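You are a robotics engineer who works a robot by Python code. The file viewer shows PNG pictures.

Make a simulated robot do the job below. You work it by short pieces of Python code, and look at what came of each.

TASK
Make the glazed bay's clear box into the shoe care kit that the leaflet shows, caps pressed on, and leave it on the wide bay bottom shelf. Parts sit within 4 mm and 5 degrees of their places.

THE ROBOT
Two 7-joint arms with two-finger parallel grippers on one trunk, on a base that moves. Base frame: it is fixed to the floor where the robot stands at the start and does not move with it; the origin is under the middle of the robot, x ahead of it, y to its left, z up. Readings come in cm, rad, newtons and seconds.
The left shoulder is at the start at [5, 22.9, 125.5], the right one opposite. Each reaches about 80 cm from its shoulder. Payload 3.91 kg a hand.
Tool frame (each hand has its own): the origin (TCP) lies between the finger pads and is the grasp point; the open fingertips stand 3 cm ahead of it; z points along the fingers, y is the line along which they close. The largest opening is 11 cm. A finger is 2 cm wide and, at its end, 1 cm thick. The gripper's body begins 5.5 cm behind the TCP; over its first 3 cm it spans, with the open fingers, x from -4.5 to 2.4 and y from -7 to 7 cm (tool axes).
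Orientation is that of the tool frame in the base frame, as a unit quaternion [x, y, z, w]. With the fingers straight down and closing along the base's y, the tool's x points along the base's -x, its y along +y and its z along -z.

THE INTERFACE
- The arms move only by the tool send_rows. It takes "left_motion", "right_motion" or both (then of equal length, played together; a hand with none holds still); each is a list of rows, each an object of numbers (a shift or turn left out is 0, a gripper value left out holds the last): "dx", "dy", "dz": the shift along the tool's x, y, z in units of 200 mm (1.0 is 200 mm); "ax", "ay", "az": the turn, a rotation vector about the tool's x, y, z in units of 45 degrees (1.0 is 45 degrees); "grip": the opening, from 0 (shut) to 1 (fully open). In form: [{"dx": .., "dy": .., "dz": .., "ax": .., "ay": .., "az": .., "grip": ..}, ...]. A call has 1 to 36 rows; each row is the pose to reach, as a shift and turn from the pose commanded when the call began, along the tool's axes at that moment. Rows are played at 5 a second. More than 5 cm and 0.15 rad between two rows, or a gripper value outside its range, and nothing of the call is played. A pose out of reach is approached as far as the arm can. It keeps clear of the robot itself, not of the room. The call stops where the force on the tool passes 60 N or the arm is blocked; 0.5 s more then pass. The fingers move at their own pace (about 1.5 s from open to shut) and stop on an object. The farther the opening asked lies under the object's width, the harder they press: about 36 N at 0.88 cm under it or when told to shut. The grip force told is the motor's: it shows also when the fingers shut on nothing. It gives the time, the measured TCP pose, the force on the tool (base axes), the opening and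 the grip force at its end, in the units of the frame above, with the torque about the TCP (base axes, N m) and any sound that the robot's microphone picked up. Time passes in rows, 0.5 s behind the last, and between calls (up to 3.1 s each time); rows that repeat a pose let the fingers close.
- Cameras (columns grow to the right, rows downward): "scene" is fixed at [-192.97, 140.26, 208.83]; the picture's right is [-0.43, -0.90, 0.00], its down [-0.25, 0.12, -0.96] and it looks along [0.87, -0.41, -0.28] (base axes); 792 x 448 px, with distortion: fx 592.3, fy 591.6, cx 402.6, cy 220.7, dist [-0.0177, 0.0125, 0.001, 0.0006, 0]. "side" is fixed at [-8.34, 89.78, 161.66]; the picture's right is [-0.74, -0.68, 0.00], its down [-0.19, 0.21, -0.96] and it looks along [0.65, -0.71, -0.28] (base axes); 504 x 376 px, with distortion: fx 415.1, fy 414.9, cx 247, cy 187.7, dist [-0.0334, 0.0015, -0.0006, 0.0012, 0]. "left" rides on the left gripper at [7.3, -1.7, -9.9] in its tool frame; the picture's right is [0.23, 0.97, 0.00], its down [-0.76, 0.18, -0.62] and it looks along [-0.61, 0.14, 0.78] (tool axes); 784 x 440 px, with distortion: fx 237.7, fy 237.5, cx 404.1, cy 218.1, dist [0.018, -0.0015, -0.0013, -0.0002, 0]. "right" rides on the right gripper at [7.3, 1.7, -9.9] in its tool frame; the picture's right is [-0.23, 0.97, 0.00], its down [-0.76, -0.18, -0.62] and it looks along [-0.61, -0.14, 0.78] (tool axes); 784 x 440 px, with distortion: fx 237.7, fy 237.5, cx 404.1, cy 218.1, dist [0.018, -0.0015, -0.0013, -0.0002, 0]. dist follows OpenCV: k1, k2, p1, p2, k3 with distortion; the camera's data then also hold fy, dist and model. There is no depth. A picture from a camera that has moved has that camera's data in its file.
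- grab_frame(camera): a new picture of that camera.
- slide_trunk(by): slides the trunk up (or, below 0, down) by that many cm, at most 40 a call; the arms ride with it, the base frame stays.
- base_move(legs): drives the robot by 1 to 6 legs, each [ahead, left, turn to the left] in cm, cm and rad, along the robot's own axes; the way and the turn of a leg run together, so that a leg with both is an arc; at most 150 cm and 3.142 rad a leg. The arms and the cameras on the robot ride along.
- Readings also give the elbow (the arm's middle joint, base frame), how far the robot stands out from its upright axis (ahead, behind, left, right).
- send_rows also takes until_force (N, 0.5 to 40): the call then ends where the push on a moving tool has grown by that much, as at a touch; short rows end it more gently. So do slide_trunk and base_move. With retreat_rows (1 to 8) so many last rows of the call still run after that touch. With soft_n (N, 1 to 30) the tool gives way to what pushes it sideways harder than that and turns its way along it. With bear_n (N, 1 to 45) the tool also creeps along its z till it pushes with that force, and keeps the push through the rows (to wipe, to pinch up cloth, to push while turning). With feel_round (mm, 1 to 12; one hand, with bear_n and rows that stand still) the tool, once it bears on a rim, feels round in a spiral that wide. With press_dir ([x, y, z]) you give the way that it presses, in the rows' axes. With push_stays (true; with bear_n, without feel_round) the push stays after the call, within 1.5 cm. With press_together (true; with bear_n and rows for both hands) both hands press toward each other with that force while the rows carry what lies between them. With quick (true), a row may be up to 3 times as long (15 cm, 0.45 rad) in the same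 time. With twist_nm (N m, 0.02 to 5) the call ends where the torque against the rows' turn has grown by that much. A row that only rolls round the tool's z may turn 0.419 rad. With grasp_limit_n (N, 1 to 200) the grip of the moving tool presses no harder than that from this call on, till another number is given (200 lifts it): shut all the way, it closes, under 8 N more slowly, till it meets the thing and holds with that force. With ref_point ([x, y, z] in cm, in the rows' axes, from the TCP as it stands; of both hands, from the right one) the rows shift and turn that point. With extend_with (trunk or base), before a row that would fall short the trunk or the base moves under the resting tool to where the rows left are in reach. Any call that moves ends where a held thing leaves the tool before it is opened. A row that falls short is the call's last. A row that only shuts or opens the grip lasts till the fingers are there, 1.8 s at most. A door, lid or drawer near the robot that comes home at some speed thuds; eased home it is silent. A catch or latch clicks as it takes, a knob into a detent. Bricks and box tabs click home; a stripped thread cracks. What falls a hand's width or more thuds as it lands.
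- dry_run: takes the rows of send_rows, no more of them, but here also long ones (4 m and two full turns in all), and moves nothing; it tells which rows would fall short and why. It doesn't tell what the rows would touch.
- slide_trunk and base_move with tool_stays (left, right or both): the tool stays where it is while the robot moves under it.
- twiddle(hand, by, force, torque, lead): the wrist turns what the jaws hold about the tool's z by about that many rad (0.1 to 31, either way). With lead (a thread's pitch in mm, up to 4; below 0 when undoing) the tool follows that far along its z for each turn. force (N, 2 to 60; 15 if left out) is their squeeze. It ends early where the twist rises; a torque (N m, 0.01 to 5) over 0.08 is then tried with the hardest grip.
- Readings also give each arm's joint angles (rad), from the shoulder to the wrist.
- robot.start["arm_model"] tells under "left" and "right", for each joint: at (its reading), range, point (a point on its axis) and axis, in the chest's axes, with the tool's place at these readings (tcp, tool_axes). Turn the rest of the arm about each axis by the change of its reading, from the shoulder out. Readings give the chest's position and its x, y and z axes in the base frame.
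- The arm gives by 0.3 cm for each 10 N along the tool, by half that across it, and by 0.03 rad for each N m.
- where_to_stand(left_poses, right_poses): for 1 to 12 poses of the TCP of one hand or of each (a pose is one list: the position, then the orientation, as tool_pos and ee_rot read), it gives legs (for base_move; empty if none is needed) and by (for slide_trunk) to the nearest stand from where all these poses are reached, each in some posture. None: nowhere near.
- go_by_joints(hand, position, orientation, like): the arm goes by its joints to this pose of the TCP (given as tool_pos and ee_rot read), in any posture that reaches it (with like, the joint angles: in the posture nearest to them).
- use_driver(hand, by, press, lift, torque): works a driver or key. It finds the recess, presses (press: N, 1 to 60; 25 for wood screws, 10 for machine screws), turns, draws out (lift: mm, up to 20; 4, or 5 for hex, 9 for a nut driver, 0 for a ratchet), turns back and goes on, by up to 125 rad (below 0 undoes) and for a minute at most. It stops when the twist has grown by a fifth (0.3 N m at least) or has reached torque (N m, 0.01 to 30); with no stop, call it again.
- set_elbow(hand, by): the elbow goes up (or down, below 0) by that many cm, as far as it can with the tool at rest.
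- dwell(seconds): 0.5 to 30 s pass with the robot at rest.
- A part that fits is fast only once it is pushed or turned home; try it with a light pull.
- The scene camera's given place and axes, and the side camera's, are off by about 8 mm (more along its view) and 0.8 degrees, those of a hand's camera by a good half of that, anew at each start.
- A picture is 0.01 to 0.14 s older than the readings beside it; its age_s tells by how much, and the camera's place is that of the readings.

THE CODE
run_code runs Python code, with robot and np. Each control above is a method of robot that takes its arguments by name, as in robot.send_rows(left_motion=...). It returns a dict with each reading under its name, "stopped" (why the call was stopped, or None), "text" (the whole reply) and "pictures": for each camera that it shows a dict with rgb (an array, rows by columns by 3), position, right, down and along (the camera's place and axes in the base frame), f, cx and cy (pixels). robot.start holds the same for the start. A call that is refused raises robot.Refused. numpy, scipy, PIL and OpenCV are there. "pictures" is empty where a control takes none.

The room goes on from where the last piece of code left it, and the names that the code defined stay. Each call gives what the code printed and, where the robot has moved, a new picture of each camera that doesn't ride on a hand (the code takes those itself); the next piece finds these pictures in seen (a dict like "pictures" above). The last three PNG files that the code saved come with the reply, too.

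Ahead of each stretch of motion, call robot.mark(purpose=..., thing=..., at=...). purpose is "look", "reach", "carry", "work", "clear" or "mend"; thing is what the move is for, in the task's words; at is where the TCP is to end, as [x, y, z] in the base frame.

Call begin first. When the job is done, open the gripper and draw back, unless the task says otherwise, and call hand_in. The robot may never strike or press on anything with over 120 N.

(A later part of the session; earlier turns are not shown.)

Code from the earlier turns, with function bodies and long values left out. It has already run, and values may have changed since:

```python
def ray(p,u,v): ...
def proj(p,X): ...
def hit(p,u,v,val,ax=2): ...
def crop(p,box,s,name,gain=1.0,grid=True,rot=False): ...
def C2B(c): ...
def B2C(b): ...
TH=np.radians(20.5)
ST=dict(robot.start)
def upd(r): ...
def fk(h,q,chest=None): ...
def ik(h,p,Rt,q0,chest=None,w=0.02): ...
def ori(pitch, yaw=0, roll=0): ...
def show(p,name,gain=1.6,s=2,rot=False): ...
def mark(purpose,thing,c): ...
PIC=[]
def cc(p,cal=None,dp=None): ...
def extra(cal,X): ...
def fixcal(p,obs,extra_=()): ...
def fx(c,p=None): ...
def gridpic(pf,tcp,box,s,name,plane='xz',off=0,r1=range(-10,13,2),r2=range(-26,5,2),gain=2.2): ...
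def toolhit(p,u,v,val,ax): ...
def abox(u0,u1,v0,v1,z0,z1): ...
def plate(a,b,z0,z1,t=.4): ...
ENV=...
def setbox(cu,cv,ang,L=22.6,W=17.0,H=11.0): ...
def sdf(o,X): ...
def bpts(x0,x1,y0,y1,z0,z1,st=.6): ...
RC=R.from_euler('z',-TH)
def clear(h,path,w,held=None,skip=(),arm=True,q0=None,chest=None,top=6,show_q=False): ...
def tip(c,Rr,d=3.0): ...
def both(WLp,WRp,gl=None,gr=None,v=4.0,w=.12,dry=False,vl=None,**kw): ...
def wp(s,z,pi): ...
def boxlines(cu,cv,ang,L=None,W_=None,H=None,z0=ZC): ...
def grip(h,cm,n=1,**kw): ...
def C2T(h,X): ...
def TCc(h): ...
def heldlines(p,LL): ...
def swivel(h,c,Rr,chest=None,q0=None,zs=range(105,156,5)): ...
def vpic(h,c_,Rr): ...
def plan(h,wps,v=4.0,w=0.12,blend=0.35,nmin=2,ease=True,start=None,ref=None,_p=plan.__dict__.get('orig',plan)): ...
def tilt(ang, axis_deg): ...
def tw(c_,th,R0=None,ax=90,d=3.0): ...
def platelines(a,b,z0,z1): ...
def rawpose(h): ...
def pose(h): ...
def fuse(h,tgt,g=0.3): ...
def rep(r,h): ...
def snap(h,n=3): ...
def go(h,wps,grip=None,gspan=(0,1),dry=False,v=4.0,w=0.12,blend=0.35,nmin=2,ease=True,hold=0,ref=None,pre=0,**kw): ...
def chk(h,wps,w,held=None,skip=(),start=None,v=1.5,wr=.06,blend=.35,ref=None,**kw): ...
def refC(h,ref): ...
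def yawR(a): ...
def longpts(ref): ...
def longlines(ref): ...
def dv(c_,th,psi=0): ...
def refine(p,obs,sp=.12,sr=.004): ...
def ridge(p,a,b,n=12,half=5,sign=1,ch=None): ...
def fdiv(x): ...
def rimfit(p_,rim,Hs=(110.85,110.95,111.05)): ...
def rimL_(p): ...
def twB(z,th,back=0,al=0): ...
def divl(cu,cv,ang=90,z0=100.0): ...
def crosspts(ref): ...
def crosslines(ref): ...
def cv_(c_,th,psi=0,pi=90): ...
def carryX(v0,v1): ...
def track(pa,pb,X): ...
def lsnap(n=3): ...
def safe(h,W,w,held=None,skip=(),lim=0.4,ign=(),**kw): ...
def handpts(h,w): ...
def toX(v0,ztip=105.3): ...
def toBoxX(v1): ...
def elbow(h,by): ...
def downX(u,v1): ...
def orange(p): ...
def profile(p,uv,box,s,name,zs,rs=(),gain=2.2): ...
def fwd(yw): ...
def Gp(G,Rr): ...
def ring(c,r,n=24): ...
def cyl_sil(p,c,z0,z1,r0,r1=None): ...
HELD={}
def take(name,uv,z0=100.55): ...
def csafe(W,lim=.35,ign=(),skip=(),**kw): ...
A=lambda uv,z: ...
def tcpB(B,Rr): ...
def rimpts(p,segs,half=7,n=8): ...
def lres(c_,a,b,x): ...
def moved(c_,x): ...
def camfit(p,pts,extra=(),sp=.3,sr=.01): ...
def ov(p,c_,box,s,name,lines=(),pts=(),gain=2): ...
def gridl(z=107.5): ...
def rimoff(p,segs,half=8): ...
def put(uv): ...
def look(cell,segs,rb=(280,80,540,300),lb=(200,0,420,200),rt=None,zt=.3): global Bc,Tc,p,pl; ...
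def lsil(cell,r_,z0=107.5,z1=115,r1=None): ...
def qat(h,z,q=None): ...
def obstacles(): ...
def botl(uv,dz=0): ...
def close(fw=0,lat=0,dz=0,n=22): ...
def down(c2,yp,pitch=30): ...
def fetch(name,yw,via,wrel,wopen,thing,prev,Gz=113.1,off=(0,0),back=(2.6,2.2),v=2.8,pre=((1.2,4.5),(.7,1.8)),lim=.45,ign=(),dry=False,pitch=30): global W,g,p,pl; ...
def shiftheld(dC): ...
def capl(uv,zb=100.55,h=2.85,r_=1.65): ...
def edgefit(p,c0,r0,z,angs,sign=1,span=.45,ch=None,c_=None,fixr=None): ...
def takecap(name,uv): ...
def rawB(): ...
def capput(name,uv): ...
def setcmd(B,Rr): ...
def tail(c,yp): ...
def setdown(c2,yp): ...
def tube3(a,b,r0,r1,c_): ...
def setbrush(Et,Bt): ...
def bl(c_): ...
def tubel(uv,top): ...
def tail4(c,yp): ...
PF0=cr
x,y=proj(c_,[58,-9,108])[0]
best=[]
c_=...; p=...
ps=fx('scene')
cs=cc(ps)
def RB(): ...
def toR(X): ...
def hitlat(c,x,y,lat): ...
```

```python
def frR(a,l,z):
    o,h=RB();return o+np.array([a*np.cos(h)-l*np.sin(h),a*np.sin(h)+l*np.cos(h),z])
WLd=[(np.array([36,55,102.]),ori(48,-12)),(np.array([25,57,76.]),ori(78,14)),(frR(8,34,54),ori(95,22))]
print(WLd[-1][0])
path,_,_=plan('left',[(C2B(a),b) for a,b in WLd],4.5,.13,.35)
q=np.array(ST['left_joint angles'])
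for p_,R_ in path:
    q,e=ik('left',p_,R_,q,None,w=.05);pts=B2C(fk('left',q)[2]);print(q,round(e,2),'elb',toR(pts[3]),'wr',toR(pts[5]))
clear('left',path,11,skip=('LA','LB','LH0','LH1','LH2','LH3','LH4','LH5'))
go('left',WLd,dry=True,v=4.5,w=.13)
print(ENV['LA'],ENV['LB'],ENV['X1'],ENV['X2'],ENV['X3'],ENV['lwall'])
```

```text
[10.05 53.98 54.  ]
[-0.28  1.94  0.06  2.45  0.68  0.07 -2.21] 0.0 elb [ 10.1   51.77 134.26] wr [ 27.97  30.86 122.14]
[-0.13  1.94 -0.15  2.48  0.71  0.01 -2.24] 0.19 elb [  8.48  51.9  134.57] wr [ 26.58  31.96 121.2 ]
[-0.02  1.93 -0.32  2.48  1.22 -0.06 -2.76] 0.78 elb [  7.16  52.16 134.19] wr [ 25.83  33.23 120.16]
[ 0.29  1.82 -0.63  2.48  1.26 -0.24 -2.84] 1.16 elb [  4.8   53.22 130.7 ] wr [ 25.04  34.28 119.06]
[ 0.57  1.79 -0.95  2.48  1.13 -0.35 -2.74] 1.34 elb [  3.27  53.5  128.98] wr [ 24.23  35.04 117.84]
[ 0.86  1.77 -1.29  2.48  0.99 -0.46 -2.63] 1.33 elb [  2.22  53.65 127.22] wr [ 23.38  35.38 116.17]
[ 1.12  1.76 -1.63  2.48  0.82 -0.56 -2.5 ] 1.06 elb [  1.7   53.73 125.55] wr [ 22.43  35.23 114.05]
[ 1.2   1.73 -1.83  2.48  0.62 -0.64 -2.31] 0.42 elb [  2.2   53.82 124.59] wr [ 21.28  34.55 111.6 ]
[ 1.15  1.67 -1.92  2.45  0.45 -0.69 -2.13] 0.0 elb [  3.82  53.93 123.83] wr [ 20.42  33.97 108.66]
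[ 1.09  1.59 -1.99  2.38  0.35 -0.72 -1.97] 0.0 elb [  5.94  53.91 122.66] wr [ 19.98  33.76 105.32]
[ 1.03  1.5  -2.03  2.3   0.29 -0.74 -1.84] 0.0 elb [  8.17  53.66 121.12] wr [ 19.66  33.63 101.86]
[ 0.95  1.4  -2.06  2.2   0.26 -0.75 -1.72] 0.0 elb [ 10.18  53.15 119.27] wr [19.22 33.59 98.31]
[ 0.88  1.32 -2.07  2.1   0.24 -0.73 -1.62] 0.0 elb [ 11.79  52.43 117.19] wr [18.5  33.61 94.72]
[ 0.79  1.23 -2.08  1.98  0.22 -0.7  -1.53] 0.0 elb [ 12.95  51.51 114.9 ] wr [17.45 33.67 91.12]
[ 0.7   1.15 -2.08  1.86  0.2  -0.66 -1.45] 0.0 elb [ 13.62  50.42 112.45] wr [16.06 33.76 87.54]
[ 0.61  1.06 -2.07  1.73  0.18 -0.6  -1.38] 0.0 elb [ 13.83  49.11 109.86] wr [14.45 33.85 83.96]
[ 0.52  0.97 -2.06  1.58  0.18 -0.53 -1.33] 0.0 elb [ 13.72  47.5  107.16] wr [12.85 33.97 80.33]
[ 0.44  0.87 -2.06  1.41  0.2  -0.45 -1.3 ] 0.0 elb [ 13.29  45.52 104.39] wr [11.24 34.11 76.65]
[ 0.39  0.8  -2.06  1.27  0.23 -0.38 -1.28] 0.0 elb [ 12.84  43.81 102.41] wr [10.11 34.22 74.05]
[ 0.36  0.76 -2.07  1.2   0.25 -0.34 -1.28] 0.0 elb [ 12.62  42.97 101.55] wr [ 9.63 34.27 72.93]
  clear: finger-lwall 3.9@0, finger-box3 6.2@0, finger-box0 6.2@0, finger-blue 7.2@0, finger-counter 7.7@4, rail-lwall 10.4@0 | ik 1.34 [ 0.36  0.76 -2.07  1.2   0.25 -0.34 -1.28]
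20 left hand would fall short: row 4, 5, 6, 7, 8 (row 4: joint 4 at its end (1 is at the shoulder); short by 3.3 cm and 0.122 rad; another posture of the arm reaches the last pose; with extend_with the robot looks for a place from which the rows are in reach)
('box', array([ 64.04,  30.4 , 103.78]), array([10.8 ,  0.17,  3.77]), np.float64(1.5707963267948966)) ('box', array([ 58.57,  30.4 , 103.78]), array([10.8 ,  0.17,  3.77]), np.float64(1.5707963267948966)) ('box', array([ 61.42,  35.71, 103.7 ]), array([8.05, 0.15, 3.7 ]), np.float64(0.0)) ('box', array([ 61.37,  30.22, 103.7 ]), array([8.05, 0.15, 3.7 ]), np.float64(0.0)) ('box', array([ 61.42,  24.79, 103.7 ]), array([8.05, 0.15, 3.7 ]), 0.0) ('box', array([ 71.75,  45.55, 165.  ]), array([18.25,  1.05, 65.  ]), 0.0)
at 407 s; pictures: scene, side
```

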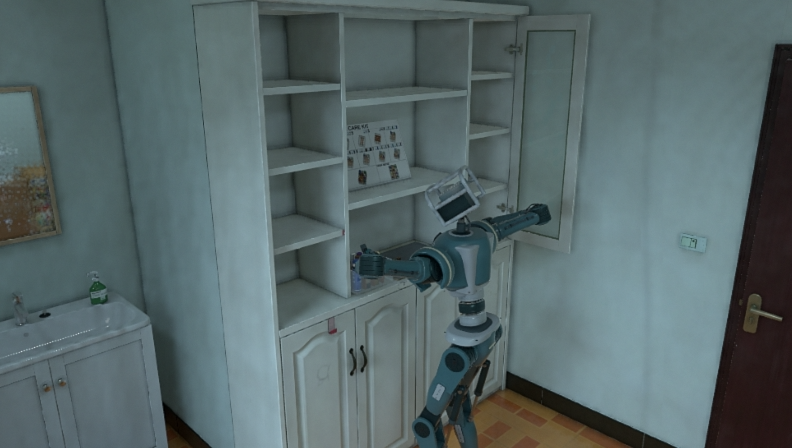

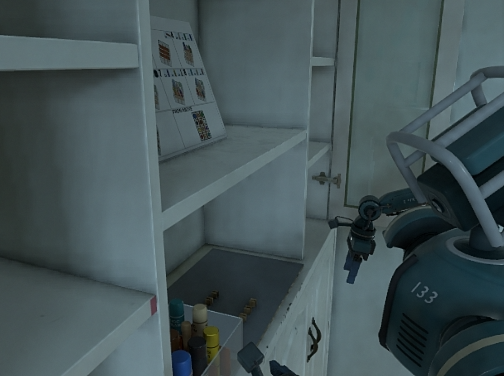

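```python
ENV['front']=('box',np.array([70,0,50.]),np.array([20.5,110,50.]),0.0)
ENV['handlesL']=('box',np.array([48,62,72.]),np.array([2,8,12.]),0.0)
ENV['handlesR']=('box',np.array([48,-40,72.]),np.array([2,8,12.]),0.0)
for k in ['LH0','LH1','LH2','LH3','LH4','LH5']: ENV.pop(k,None)
def simL(W,v=4.5,w=.13,chest=None,q0=None,start=None,ref=None,every=1):
    path,_,_=plan('left',[(C2B(a),b) for a,b in W],v,w,.35,start=start,ref=ref)
    q=np.array(ST['left_joint angles'] if q0 is None else q0)
    for i,(p_,R_) in enumerate(path):
        q,e=ik('left',p_,R_,q,chest,w=.05);pts=B2C(fk('left',q,chest)[2])
        if i%every==0 or i==len(path)-1: print(i,q,round(e,2),'elb',toR(pts[3]),'wr',toR(pts[5]))
    return path
WLd=[(np.array([40,46,103.]),ori(27,-40)),(np.array([34,54,86.]),ori(52,-10)),(np.array([22,56,67.]),ori(80,14)),(frR(8,34,54),ori(95,22))]
path=simL(WLd,every=2);clear('left',path,11)
go('left',WLd,dry=True,v=4.5,w=.13)
```

```text
0 [-0.38  1.9   0.13  2.44  0.65  0.08 -2.25] 0.0 elb [ 10.75  52.13 132.8 ] wr [ 28.27  30.79 120.9 ]
2 [-0.45  1.72 -0.06  2.43  0.52 -0.02 -2.39] 0.0 elb [  8.82  53.56 127.19] wr [ 25.98  32.57 114.17]
4 [-0.28  1.61 -0.41  2.4   0.15 -0.17 -2.14] 0.0 elb [  6.95  53.89 123.85] wr [ 23.46  33.45 109.23]
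6 [-0.34  1.52 -0.49  2.35  0.08 -0.37 -2.09] 0.0 elb [  5.91  53.8  121.04] wr [ 21.51  33.5  105.27]
8 [-0.35  1.38 -0.58  2.26  0.12 -0.56 -2.13] 0.0 elb [  4.26  53.1  116.83] wr [ 20.15  33.27 100.76]
10 [-0.35  1.23 -0.66  2.12  0.17 -0.68 -2.15] 0.0 elb [  2.59  51.68 112.62] wr [18.61 33.01 95.35]
12 [-0.33  1.08 -0.74  1.92  0.25 -0.74 -2.16] 0.0 elb [  1.35  49.6  108.6 ] wr [17.27 33.08 89.16]
14 [-0.31  0.94 -0.8   1.68  0.33 -0.71 -2.19] 0.0 elb [  0.42  47.15 105.17] wr [15.   33.48 82.71]
16 [-0.29  0.81 -0.88  1.39  0.43 -0.61 -2.26] 0.0 elb [ -0.19  44.21 102.03] wr [11.44 33.96 76.27]
18 [-0.26  0.73 -0.93  1.2   0.52 -0.55 -2.33] 0.0 elb [  0.01  42.27 100.27] wr [ 9.63 34.27 72.93]
  clear: finger-counter 3.7@3, finger-front 3.8@3, finger-lwall 3.8@0, finger-box0 5.4@0, finger-box3 5.4@0, finger-blue 6.6@0 | ik 0.00 [-0.26  0.73 -0.93  1.2   0.52 -0.55 -2.33]
19 every row is in reach
at 407 s; pictures: scene, side
```

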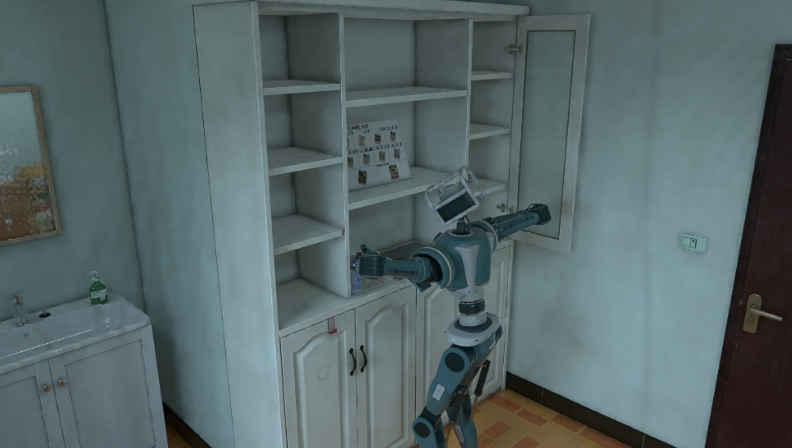

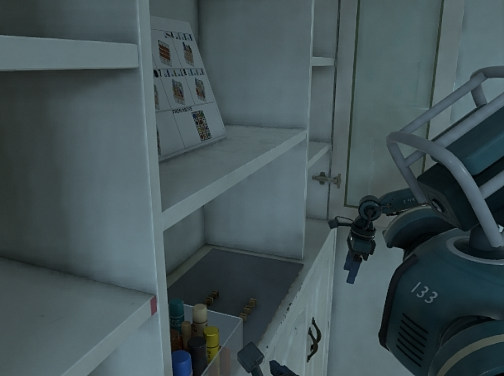

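```python
mark('mend','red tube',WLd[-1][0])
r=go('left',WLd,grip=7.0,gspan=(.3,1),v=4.5,w=.13)
pl=snap('left',5);show(pl,'c',1.3,2)
```

```text
left C [10.07 54.   53.96] read [10.12 54.04 53.88] z [-0.08 -0.03 -1.  ] y [ 0.37 -0.93 -0.  ] w 7.0 gf 0.1 F [-0.18  0.39 -0.6 ] T [ 0.01 -0.    0.01] 
   q [-0.24  0.72 -0.95  1.18  0.53 -0.54 -2.34] elb [  0.99  60.14 100.1 ] t 410.8
at 411 s; pictures: scene, side, c.png
```

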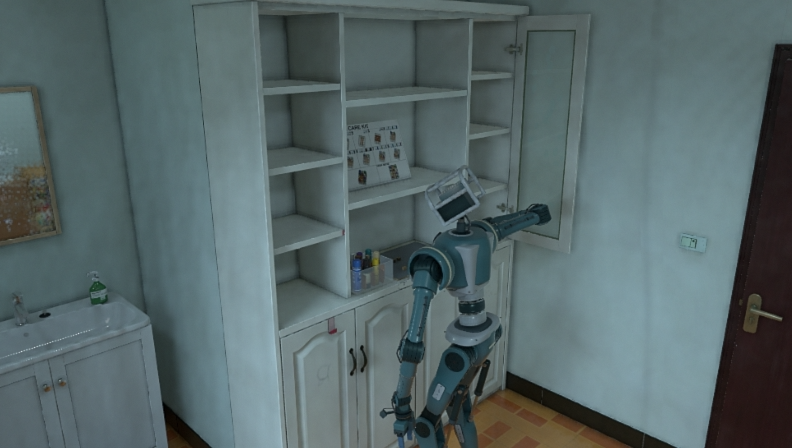

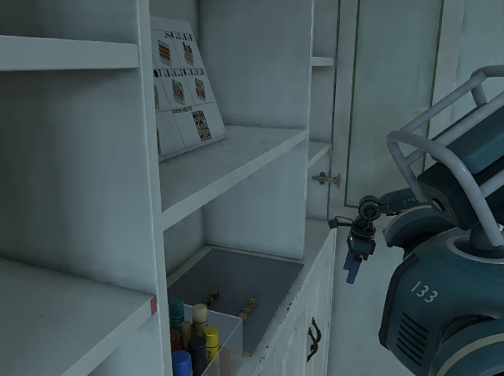

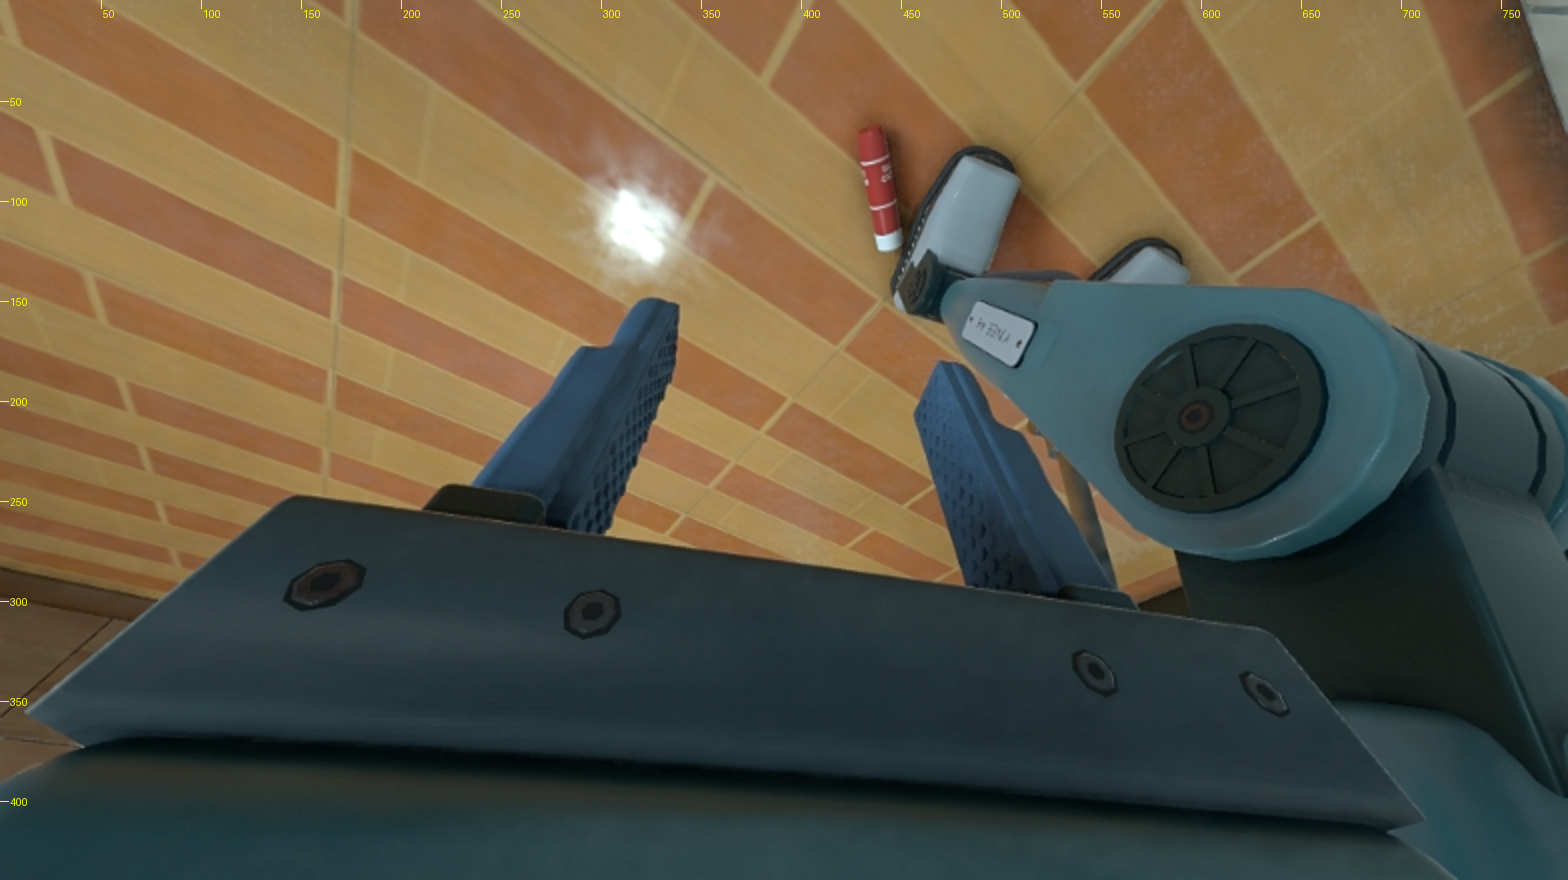

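```python
cl=cc(pl);PF1=cl
crop(pl,(410,50,520,165),9,'a',1.3)
for nm,xy in dict(top=(435,63),bot=(444.2,123.5),footout=(447,138),footout2=(455,113),toe=(488,73)).items():
    X=hit(cl,*xy,1.5 if nm in('top','bot') else 1.);print(nm,X,toR(X))
print('knee',hitlat(cl,597,207,17),hitlat(cl,597,207,18),hitlat(cl,597,207,19), 'front',hitlat(cl,700,170,16))
```

```text
top [10.28 46.83  1.5 ] [ 6.7  26.97  1.5 ]
bot [ 1.8  36.55  1.5 ] [-3.78 18.73  1.5 ]
footout [-0.75 33.18  1.  ] [-6.99 15.99  1.  ]
footout2 [ 5.15 35.94  1.  ] [-0.64 17.43  1.  ]
toe [15.55 35.98  1.  ] [ 9.53 15.25  1.  ]
knee [ 9.01 17.   46.51] [ 9.31 18.   47.29] [ 9.61 19.   48.07] front [14.34 16.   48.1 ]
at 411 s; pictures: a.png
```

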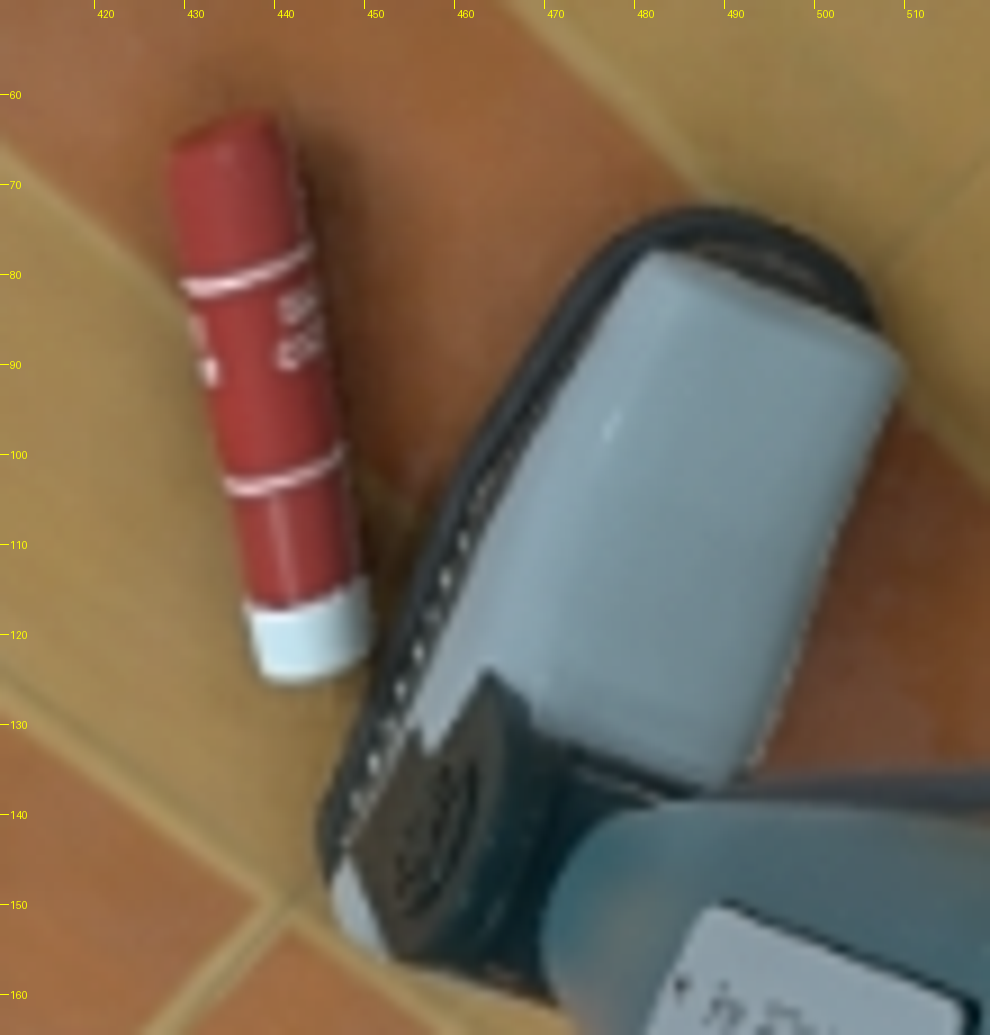

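```python
TT=np.array([10.28,46.83,1.5]);TB=np.array([1.8,36.55,1.5]);td=(TT-TB)/np.linalg.norm(TT-TB);yawT=np.degrees(np.arctan2(td[1],td[0]));print(yawT,np.linalg.norm(TT-TB))
p0,R0=pose('left')
def row_to(c,Rr):
    d=R0.inv().apply(C2B(c)-p0)/20;a=(R0.inv()*Rr).as_rotvec()/(np.pi/4)
    return dict(dx=float(d[0]),dy=float(d[1]),dz=float(d[2]),ax=float(a[0]),ay=float(a[1]),az=float(a[2]))
for a,l in [(13,32.6),(13,30),(8,30),(13,35)]:
    for z in (3.0,):
        c=frR(a,l,z)
        print(a,l,z,robot.dry_run(left_motion=[row_to(c,ori(92,yawT))])['text'])
        print('    ',robot.where_to_stand(left_poses=[[float(x) for x in list(C2B(c))+list(ori(92,yawT).as_quat())]])['text'].replace('\n',' '))
    # same pose relative to the chest, trunk up
    for dz in (46,45,44):
        print('    rel',dz,robot.dry_run(left_motion=[row_to(frR(a,l,3+dz),ori(92,yawT))])['text'])
print(ST['chest position'],ST['trunk travel left (down, up)'])
```

```text
50.4806852245136 13.32624478238337
13 32.6 3.0 left hand would fall short: row 1 (row 1: joint 7 at its end (1 is at the shoulder); short by 43.1 cm and 0.419 rad; the last pose is in reach with the trunk moved by -45.0 cm; with extend_with the robot looks for a place from which the rows are in reach)
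     legs: None by: None
    rel 46 every row is in reach
    rel 45 every row is in reach
    rel 44 every row is in reach
13 30 3.0 left hand would fall short: row 1 (row 1: joint 7 at its end (1 is at the shoulder); short by 43.1 cm and 0.419 rad; no clear posture reaches the last pose from here; with extend_with the robot looks for a place from which the rows are in reach)
     legs: None by: None
    rel 46 every row is in reach
    rel 45 every row is in reach
    rel 44 every row is in reach
8 30 3.0 left hand would fall short: row 1 (row 1: the arm would meet the robot's body; short by 44.4 cm and 0.419 rad; no clear posture reaches the last pose from here; with extend_with the robot looks for a place from which the rows are in reach)
     legs: None by: None
    rel 46 every row is in reach
    rel 45 every row is in reach
    rel 44 left hand would fall short: row 1 (row 1: the arm would meet the robot's body; short by 1.0 cm and 0.07 rad; no clear posture reaches the last pose from here; it does with the base -10.0 cm ahead and 0.0 to the left and the trunk moved by -15.0; with extend_with the robot looks for a place from which the rows are in reach)
13 35 3.0 left hand would fall short: row 1 (row 1: joint 7 at its end (1 is at the shoulder); short by 43.0 cm and 0.419 rad; the last pose is in reach with the trunk moved by -45.0 cm; with extend_with the robot looks for a place from which the rows are in reach)
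     legs: None by: None
    rel 46 every row is in reach
    rel 45 every row is in reach
    rel 44 every row is in reach
[2.21, 21.19, 124.32] [-46.2, 4.1]
at 411 s; pictures: scene, side
```

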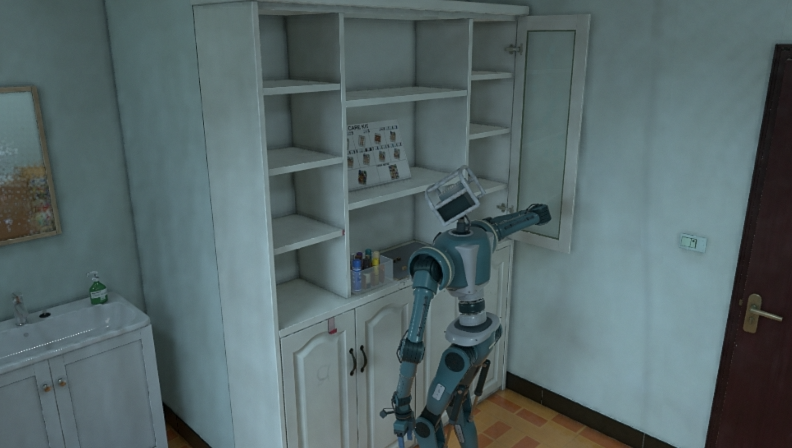

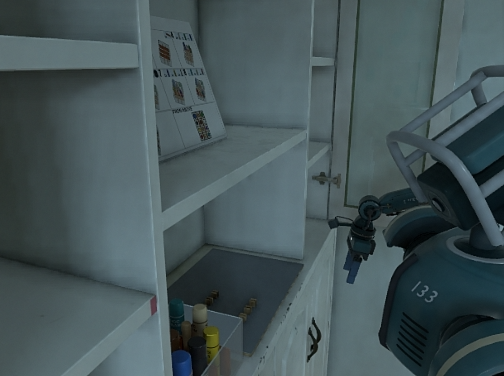

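```python
for a,l in [(14.5,34),(16,35),(14.5,33)]:
    print(a,l,robot.dry_run(left_motion=[row_to(frR(a,l,3),ori(92,yawT))])['text'][60:],'|',robot.dry_run(left_motion=[row_to(frR(a,l,47.5),ori(92,yawT))])['text'])
POS0=np.array(ST['robot x, y, heading'])
mark('mend','red tube',frR(8-9.5,34-8.3,54))
r=upd(robot.base_move(legs=[[-9.5,-8.3,0]]));fuse('left',None);fuse('right',None);rep(r,'left');rep(r,'right');print(ST['robot x, y, heading'],RB(),ST['stands out'])
pl=snap('left',5);show(pl,'c',1.3,2)
```

```text
14.5 34  (1 is at the shoulder); short by 43.2 cm and 0.419 rad; the last pose is in reach with the trunk moved by -45.0 cm; with extend_with the robot looks for a place from which the rows are in reach) | every row is in reach
16 35  (1 is at the shoulder); short by 43.5 cm and 0.419 rad; the last pose is in reach with the trunk moved by -45.0 cm; with extend_with the robot looks for a place from which the rows are in reach) | every row is in reach
14.5 33  (1 is at the shoulder); short by 43.2 cm and 0.419 rad; the last pose is in reach with the trunk moved by -45.0 cm; with extend_with the robot looks for a place from which the rows are in reach) | every row is in reach
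  (pose taken from the reading)
  (pose taken from the reading)
left C [ 2.73 43.82 53.98] read [ 2.73 43.82 53.98] z [-0.08 -0.03 -1.  ] y [ 0.37 -0.93 -0.01] w 7.0 gf 0.0 F [ 0.2  -0.61  0.  ] T [0.   0.01 0.02] 
   q [-0.24  0.72 -0.95  1.18  0.53 -0.54 -2.34] elb [ -6.84  50.16 100.34] t 412.4
right C [ 29.63 -36.18 104.18] read [ 29.63 -36.18 104.18] z [ 0.2   0.05 -0.98] y [ 0.26 -0.97  0.  ] w 7.04 gf 0.0 F [-1.1  -0.66 -1.  ] T [ 0.02 -0.02  0.06] 
   q [ 1.15  2.39 -1.49  2.31 -1.45  1.01 -0.15] elb [ -2.12 -38.65 133.13] t 412.4
[-1.26, 9.13, 0.571] (array([2.02, 8.99, 0.  ]), np.float64(0.2132075033411624)) [29.5, 29.5, 49.1, 55.6]
at 412 s; pictures: scene, side, c.png
```

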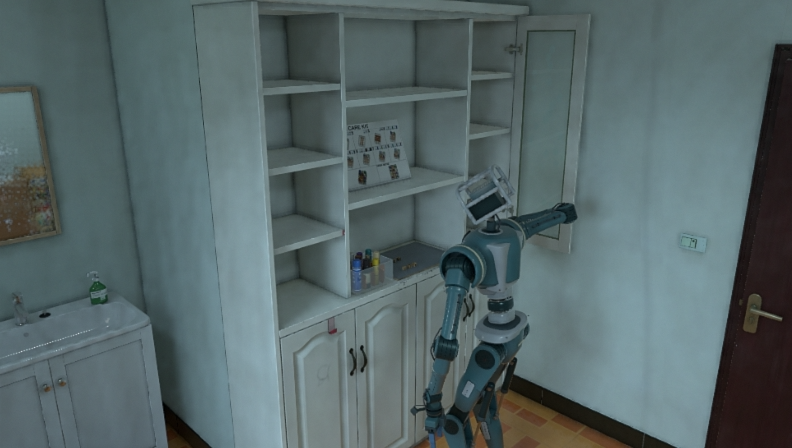

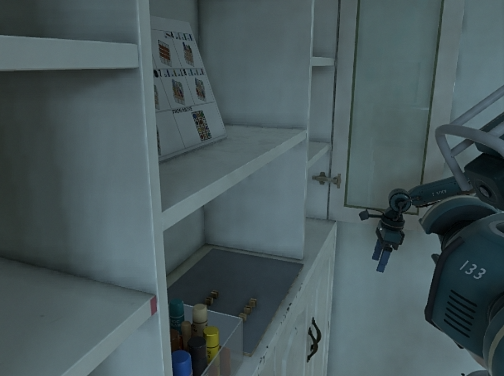

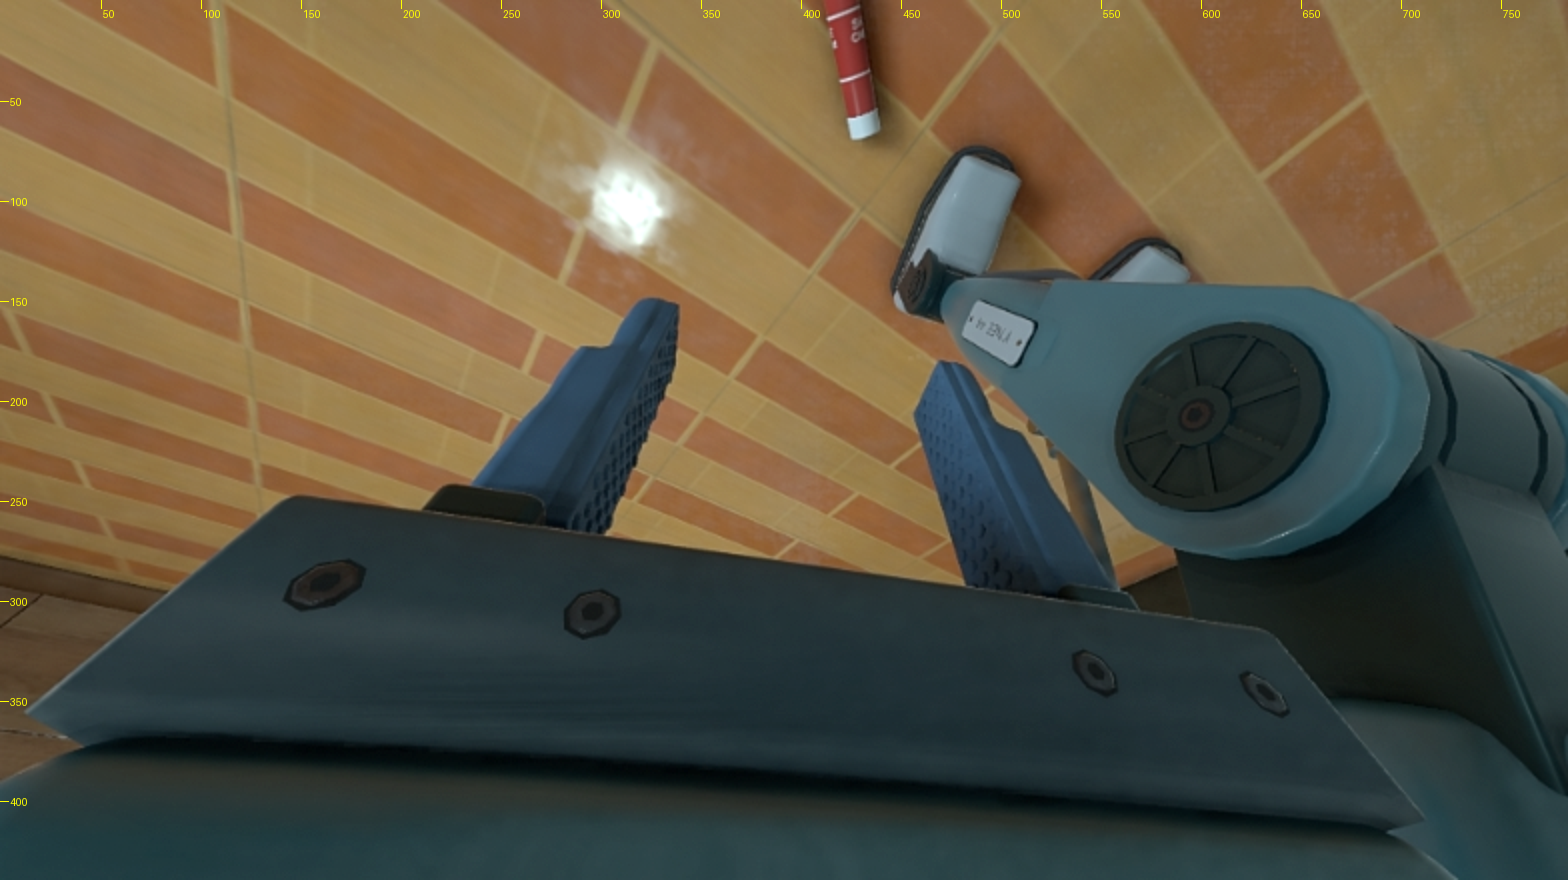

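```python
print(hit(cc(pl),432,67,1.5))
mark('mend','red tube',TCc('left')-[0,0,33])
r=upd(robot.slide_trunk(by=-33));fuse('left',None);fuse('right',None);rep(r,'left');print(ST['chest position'],ST['chest axes'],ST['trunk travel left (down, up)'],ST['stands out'])
pl=snap('left',3);show(pl,'c',1.3,1.5);pr=snap('right',3);show(pr,'b',1.3,1.5)
```

```text
[ 1.96 36.94  1.5 ]
  (pose taken from the reading)
  (pose taken from the reading)
left C [ 2.73 43.79 41.48] read [ 2.73 43.79 41.48] z [-0.08 -0.03 -1.  ] y [ 0.37 -0.93 -0.01] w 7.0 gf 0.0 F [ 0.22  0.02 -1.2 ] T [-0.   -0.01 -0.02] 
   q [-0.25  0.72 -0.94  1.19  0.53 -0.54 -2.34] elb [-6.84 50.07 87.51] t 414.5
  >> left hand out of reach, approached as far as the arm can: row 1 (row 1: the arm would meet the robot's body; short by 20.5 cm and 0.0 rad)
[-1.05, 8.81, 111.73] [[0.841, 0.5411, 0.0], [-0.5411, 0.841, 0.0001], [0.0001, -0.0001, 1.0]] [-33.7, 16.6] [29.5, 29.5, 49.2, 55.5]
at 415 s; pictures: scene, side, c.png, b.png
```

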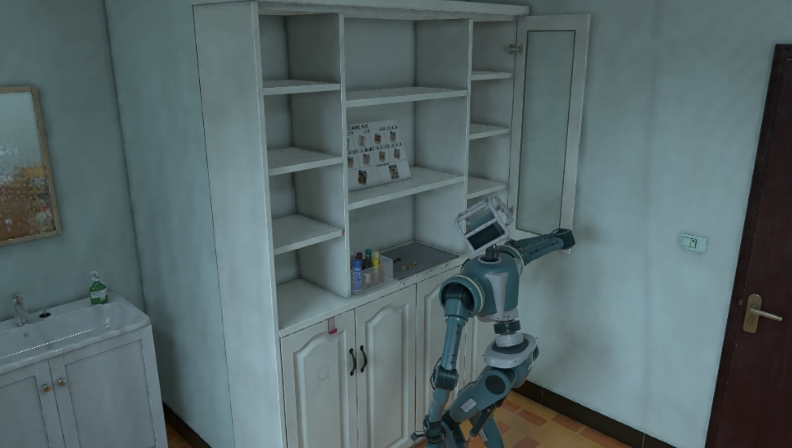

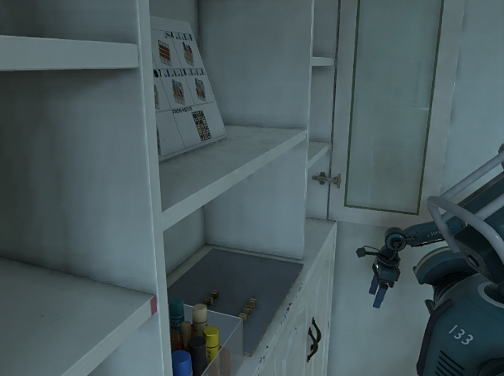

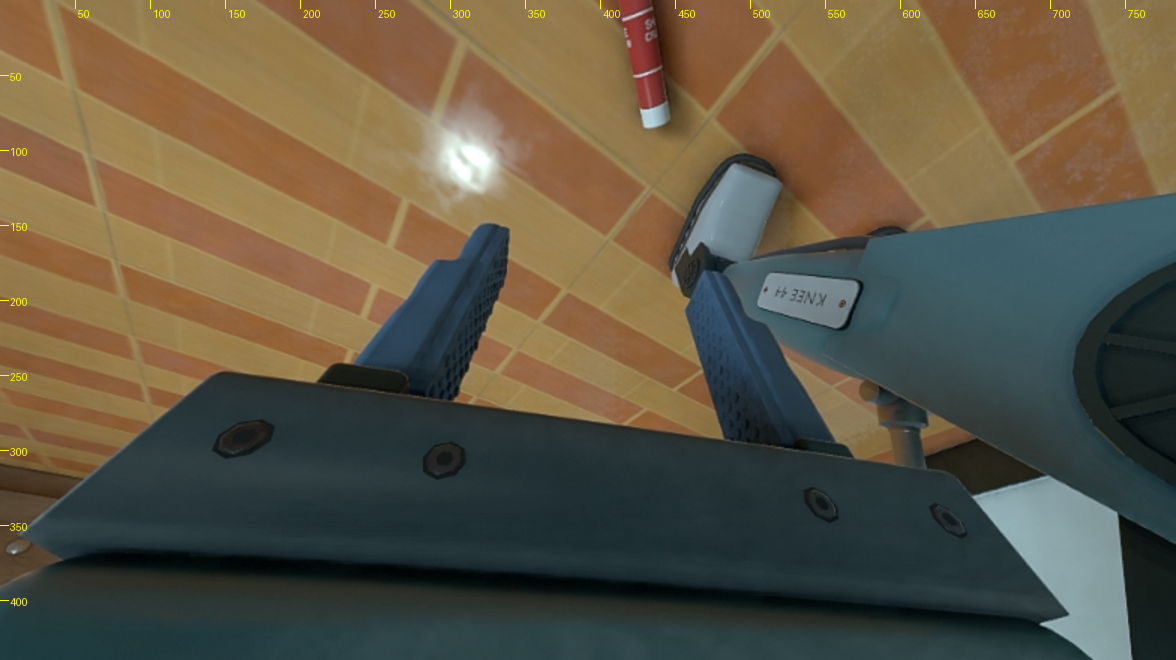

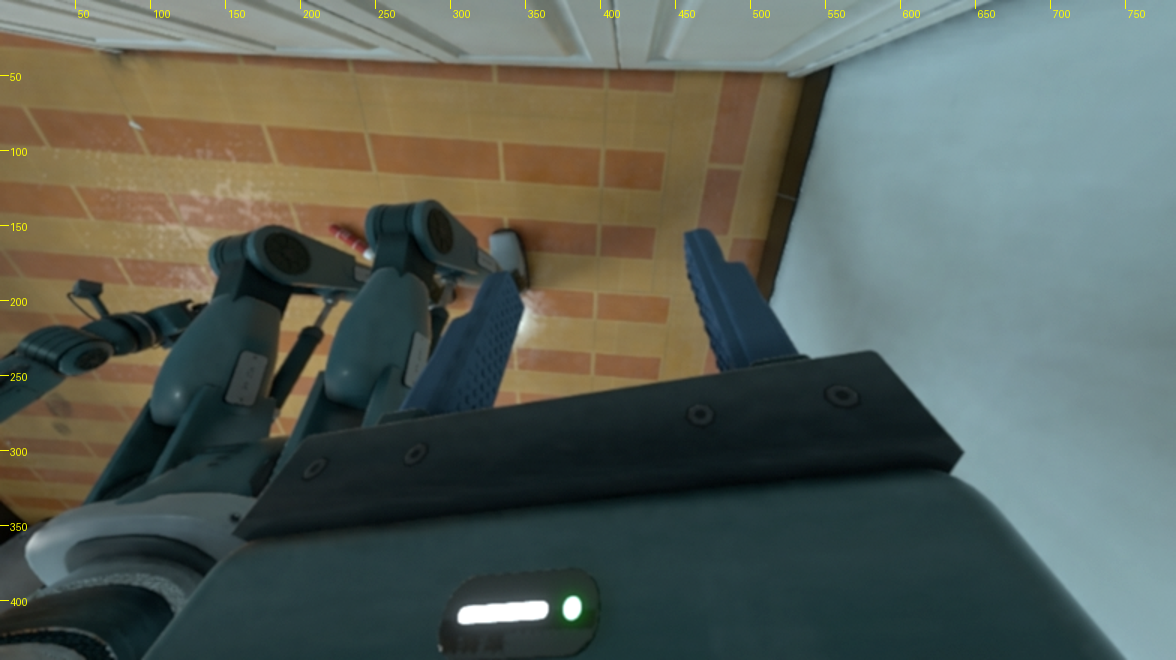

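```python
TT=np.array([10.4,47.1,1.5]);TB=np.array([1.96,36.9,1.5]);td=(TT-TB)/np.linalg.norm(TT-TB);yawT=np.degrees(np.arctan2(td[1],td[0]))
Gf=TT-2.2*td;print(Gf,toR(Gf),yawT)
p0,R0=pose('left')
Wp=[(A(Gf[:2],41.2),ori(92,yawT))]
simL(Wp);go('left',Wp,dry=True)
for z in (30,20,12,7,3.0):
    print(z,robot.dry_run(left_motion=[row_to(A(Gf[:2],41.2),ori(92,yawT)),row_to(A(Gf[:2],z),ori(92,yawT))])['text'])
print(ST["left joints allow a turn about the tool's z of"])
```

```text
[ 9.   45.41  1.5 ] [14.56 34.15  1.5 ] 50.39391050621228
0 [-0.24  0.71 -0.92  1.18  0.54 -0.55 -2.31] 0.0 elb [ 0.26 41.66 87.7 ] wr [10.32 34.14 60.39]
1 [-0.24  0.7  -0.88  1.17  0.56 -0.56 -2.26] 0.0 elb [ 0.46 41.32 87.39] wr [11.52 34.28 60.34]
2 [-0.23  0.68 -0.84  1.15  0.58 -0.57 -2.2 ] 0.0 elb [ 0.68 40.93 87.06] wr [12.71 34.4  60.29]
3 [-0.22  0.66 -0.8   1.14  0.6  -0.58 -2.14] 0.0 elb [ 0.92 40.48 86.69] wr [13.9  34.49 60.24]
4 [-0.21  0.65 -0.77  1.12  0.6  -0.59 -2.1 ] 0.0 elb [ 1.11 40.13 86.41] wr [14.73 34.53 60.2 ]
5 [-0.21  0.64 -0.76  1.12  0.61 -0.59 -2.08] 0.0 elb [ 1.2  39.98 86.29] wr [15.09 34.55 60.19]
6 every row is in reach
30 left hand would fall short: row 2 (row 2: joint 7 at its end (1 is at the shoulder); short by 3.9 cm and 0.0 rad; the last pose is in reach with the trunk moved by -10.0 cm; with extend_with the robot looks for a place from which the rows are in reach)
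20 left hand would fall short: row 2 (row 2: joint 7 at its end (1 is at the shoulder); short by 13.9 cm and 0.0 rad; the last pose is in reach with the trunk moved by -20.0 cm; with extend_with the robot looks for a place from which the rows are in reach)
12 left hand would fall short: row 2 (row 2: joint 7 at its end (1 is at the shoulder); short by 21.9 cm and 0.0 rad; the last pose is in reach with the trunk moved by -30.0 cm; with extend_with the robot looks for a place from which the rows are in reach)
7 left hand would fall short: row 2 (row 2: joint 7 at its end (1 is at the shoulder); short by 26.9 cm and 0.0 rad; the last pose is in reach with the trunk moved by -30.0 cm; with extend_with the robot looks for a place from which the rows are in reach)
3.0 left hand would fall short: row 2 (row 2: joint 7 at its end (1 is at the shoulder); short by 30.9 cm and 0.0 rad; no clear posture reaches the last pose from here; with extend_with the robot looks for a place from which the rows are in reach)
[2.443, -3.665]
at 415 s; pictures: scene, side
```

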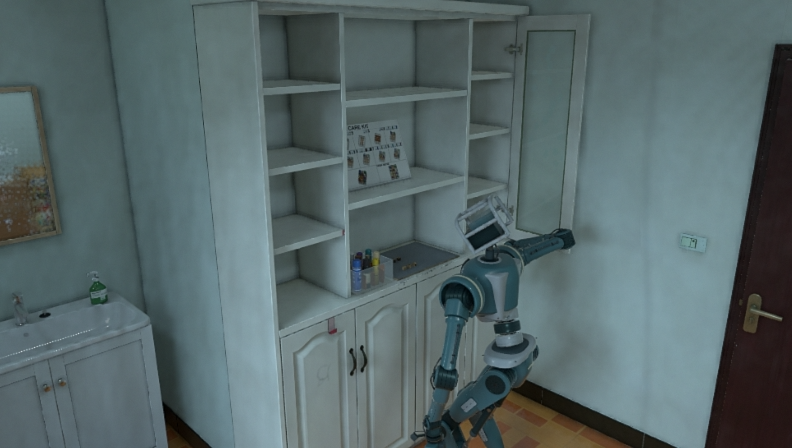

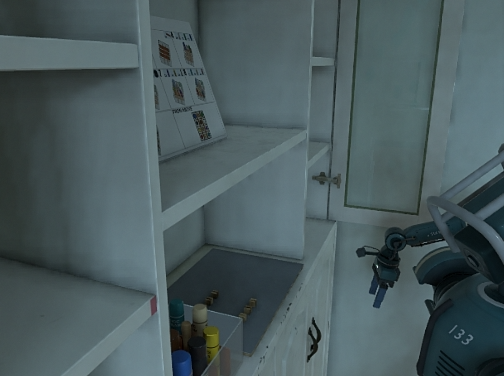

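```python
mark('mend','red tube',Wp[-1][0])
r=go('left',Wp,grip=6.0,v=3.5)
mark('mend','red tube',A(Gf[:2],19))
r=upd(robot.slide_trunk(by=-22));fuse('left',None);fuse('right',None);rep(r,'left');print(ST['chest position'],ST['chest axes'],ST['trunk travel left (down, up)'],ST['stands out'])
pl=snap('left',3);show(pl,'c',1.3,1.5);pr=snap('right',3);show(pr,'b',1.3,1.5)
```

```text
left C [ 8.97 45.37 41.2 ] read [ 8.9  45.29 41.2 ] z [-0.02 -0.03 -1.  ] y [ 0.77 -0.64  0.  ] w 6.0 gf 0.0 F [0.29 0.21 0.  ] T [0.02 0.02 0.03] 
   q [-0.2   0.64 -0.78  1.12  0.6  -0.59 -2.06] elb [-5.53 48.24 86.36] t 416.0
  (pose taken from the reading)
  (pose taken from the reading)
left C [ 8.88 45.48 19.21] read [ 8.88 45.48 19.21] z [-0.02 -0.03 -1.  ] y [ 0.77 -0.64 -0.  ] w 6.0 gf 0.0 F [-0.32 -0.84 -0.7 ] T [-0.   -0.01  0.04] 
   q [-0.2   0.64 -0.77  1.11  0.61 -0.59 -2.07] elb [-5.29 48.62 64.27] t 419.3
[-1.18, 8.92, 89.84] [[0.841, 0.5411, 0.0], [-0.5411, 0.841, 0.0], [0.0, 0.0, 1.0]] [-11.7, 38.6] [29.5, 29.5, 47.5, 55.6]
at 419 s; pictures: scene, side, c.png, b.png
```

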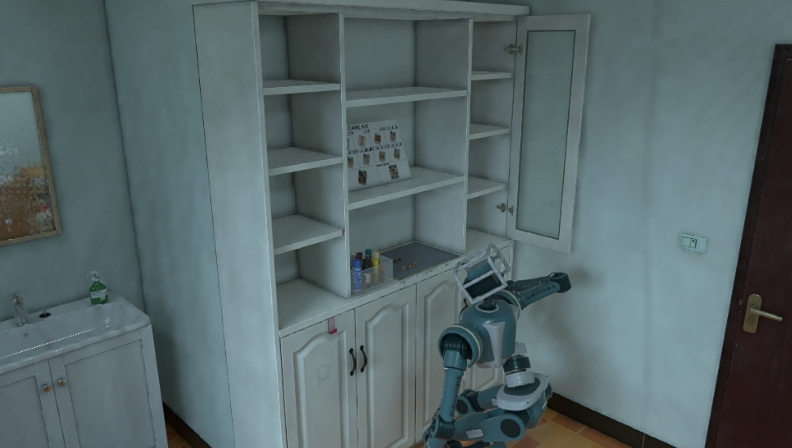

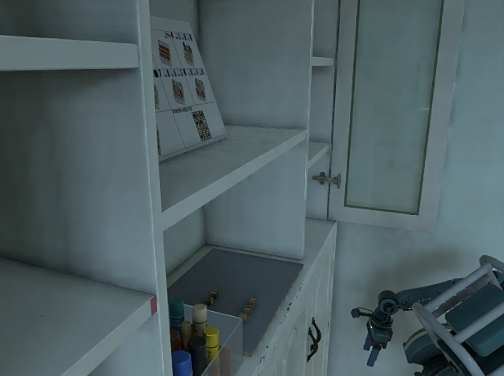

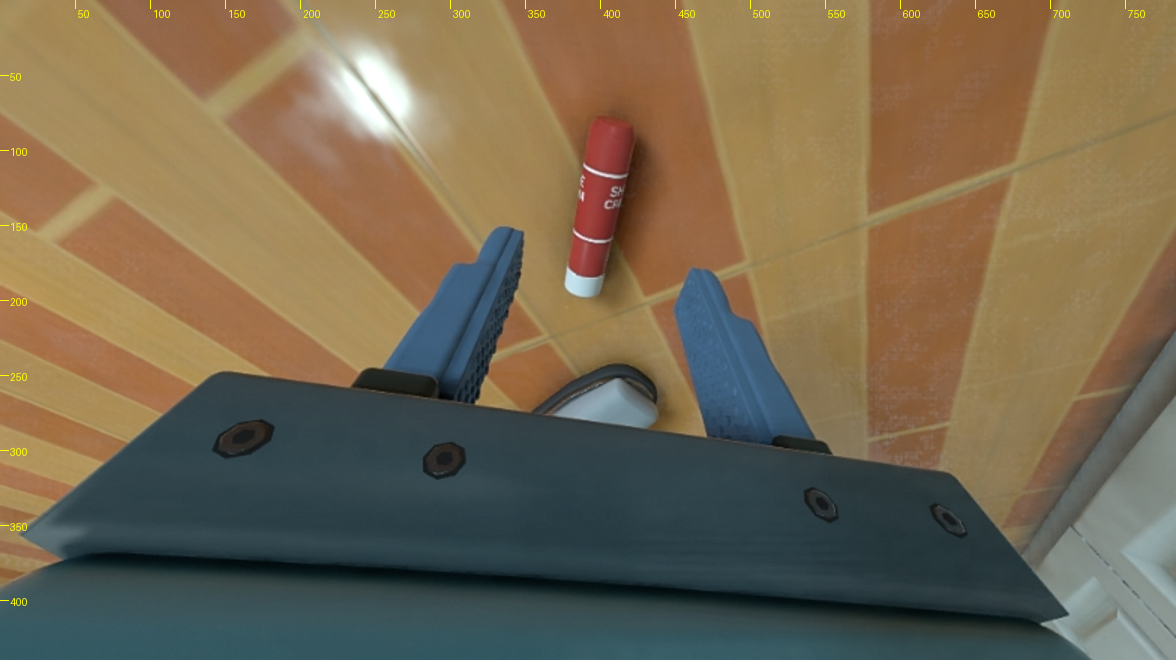

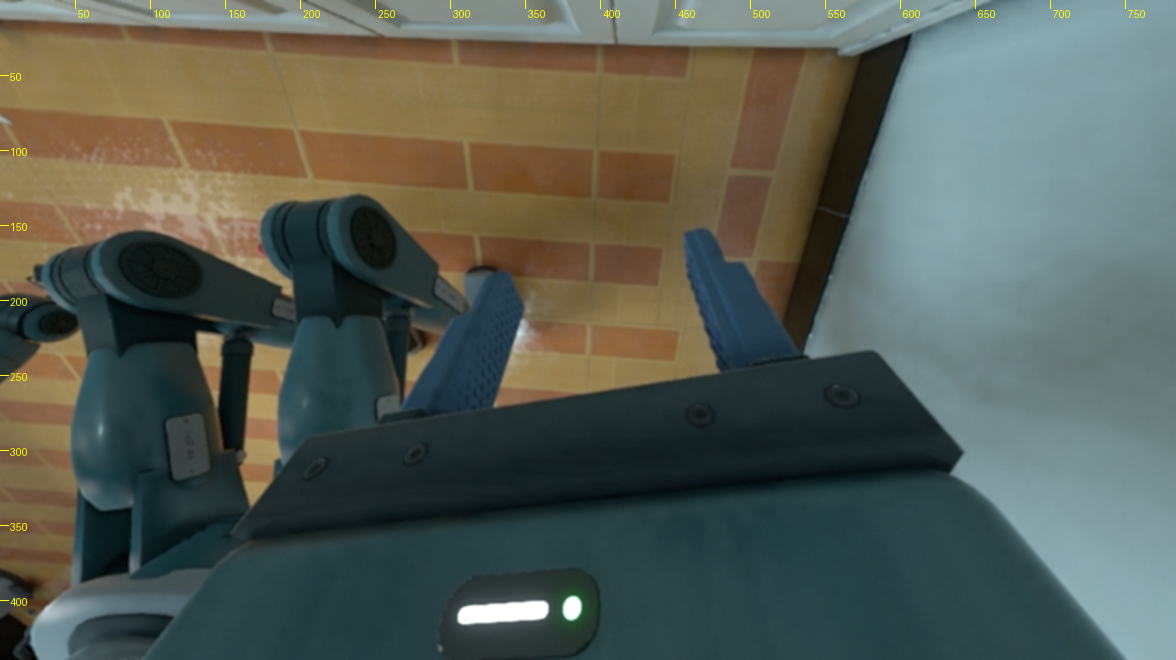

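```python
PF2=cc(pl);print(hit(PF2,408,78,1.5),hit(PF2,388,194,1.5))
mark('mend','red tube',A(Gf[:2],8))
r=upd(robot.slide_trunk(by=-11.2));fuse('left',None);fuse('right',None);rep(r,'left');print(ST['chest position'],ST['trunk travel left (down, up)'])
pl=snap('left',5);PF3=cc(pl);crop(pl,(310,90,490,290),6,'c',1.3)
```

```text
[10.3  47.21  1.5 ] [ 2.14 36.36  1.5 ]
  (pose taken from the reading)
  (pose taken from the reading)
left C [ 8.76 45.4   8.03] read [ 8.76 45.4   8.03] z [-0.02 -0.03 -1.  ] y [ 0.77 -0.64 -0.  ] w 6.0 gf 0.0 F [-0.89 -0.95  0.3 ] T [0.   0.01 0.01] 
   q [-0.2   0.64 -0.77  1.12  0.6  -0.59 -2.06] elb [-5.3  48.62 53.03] t 421.2
[-1.19, 9.0, 78.43] [-0.5, 49.8]
at 421 s; pictures: scene, side, c.png
```

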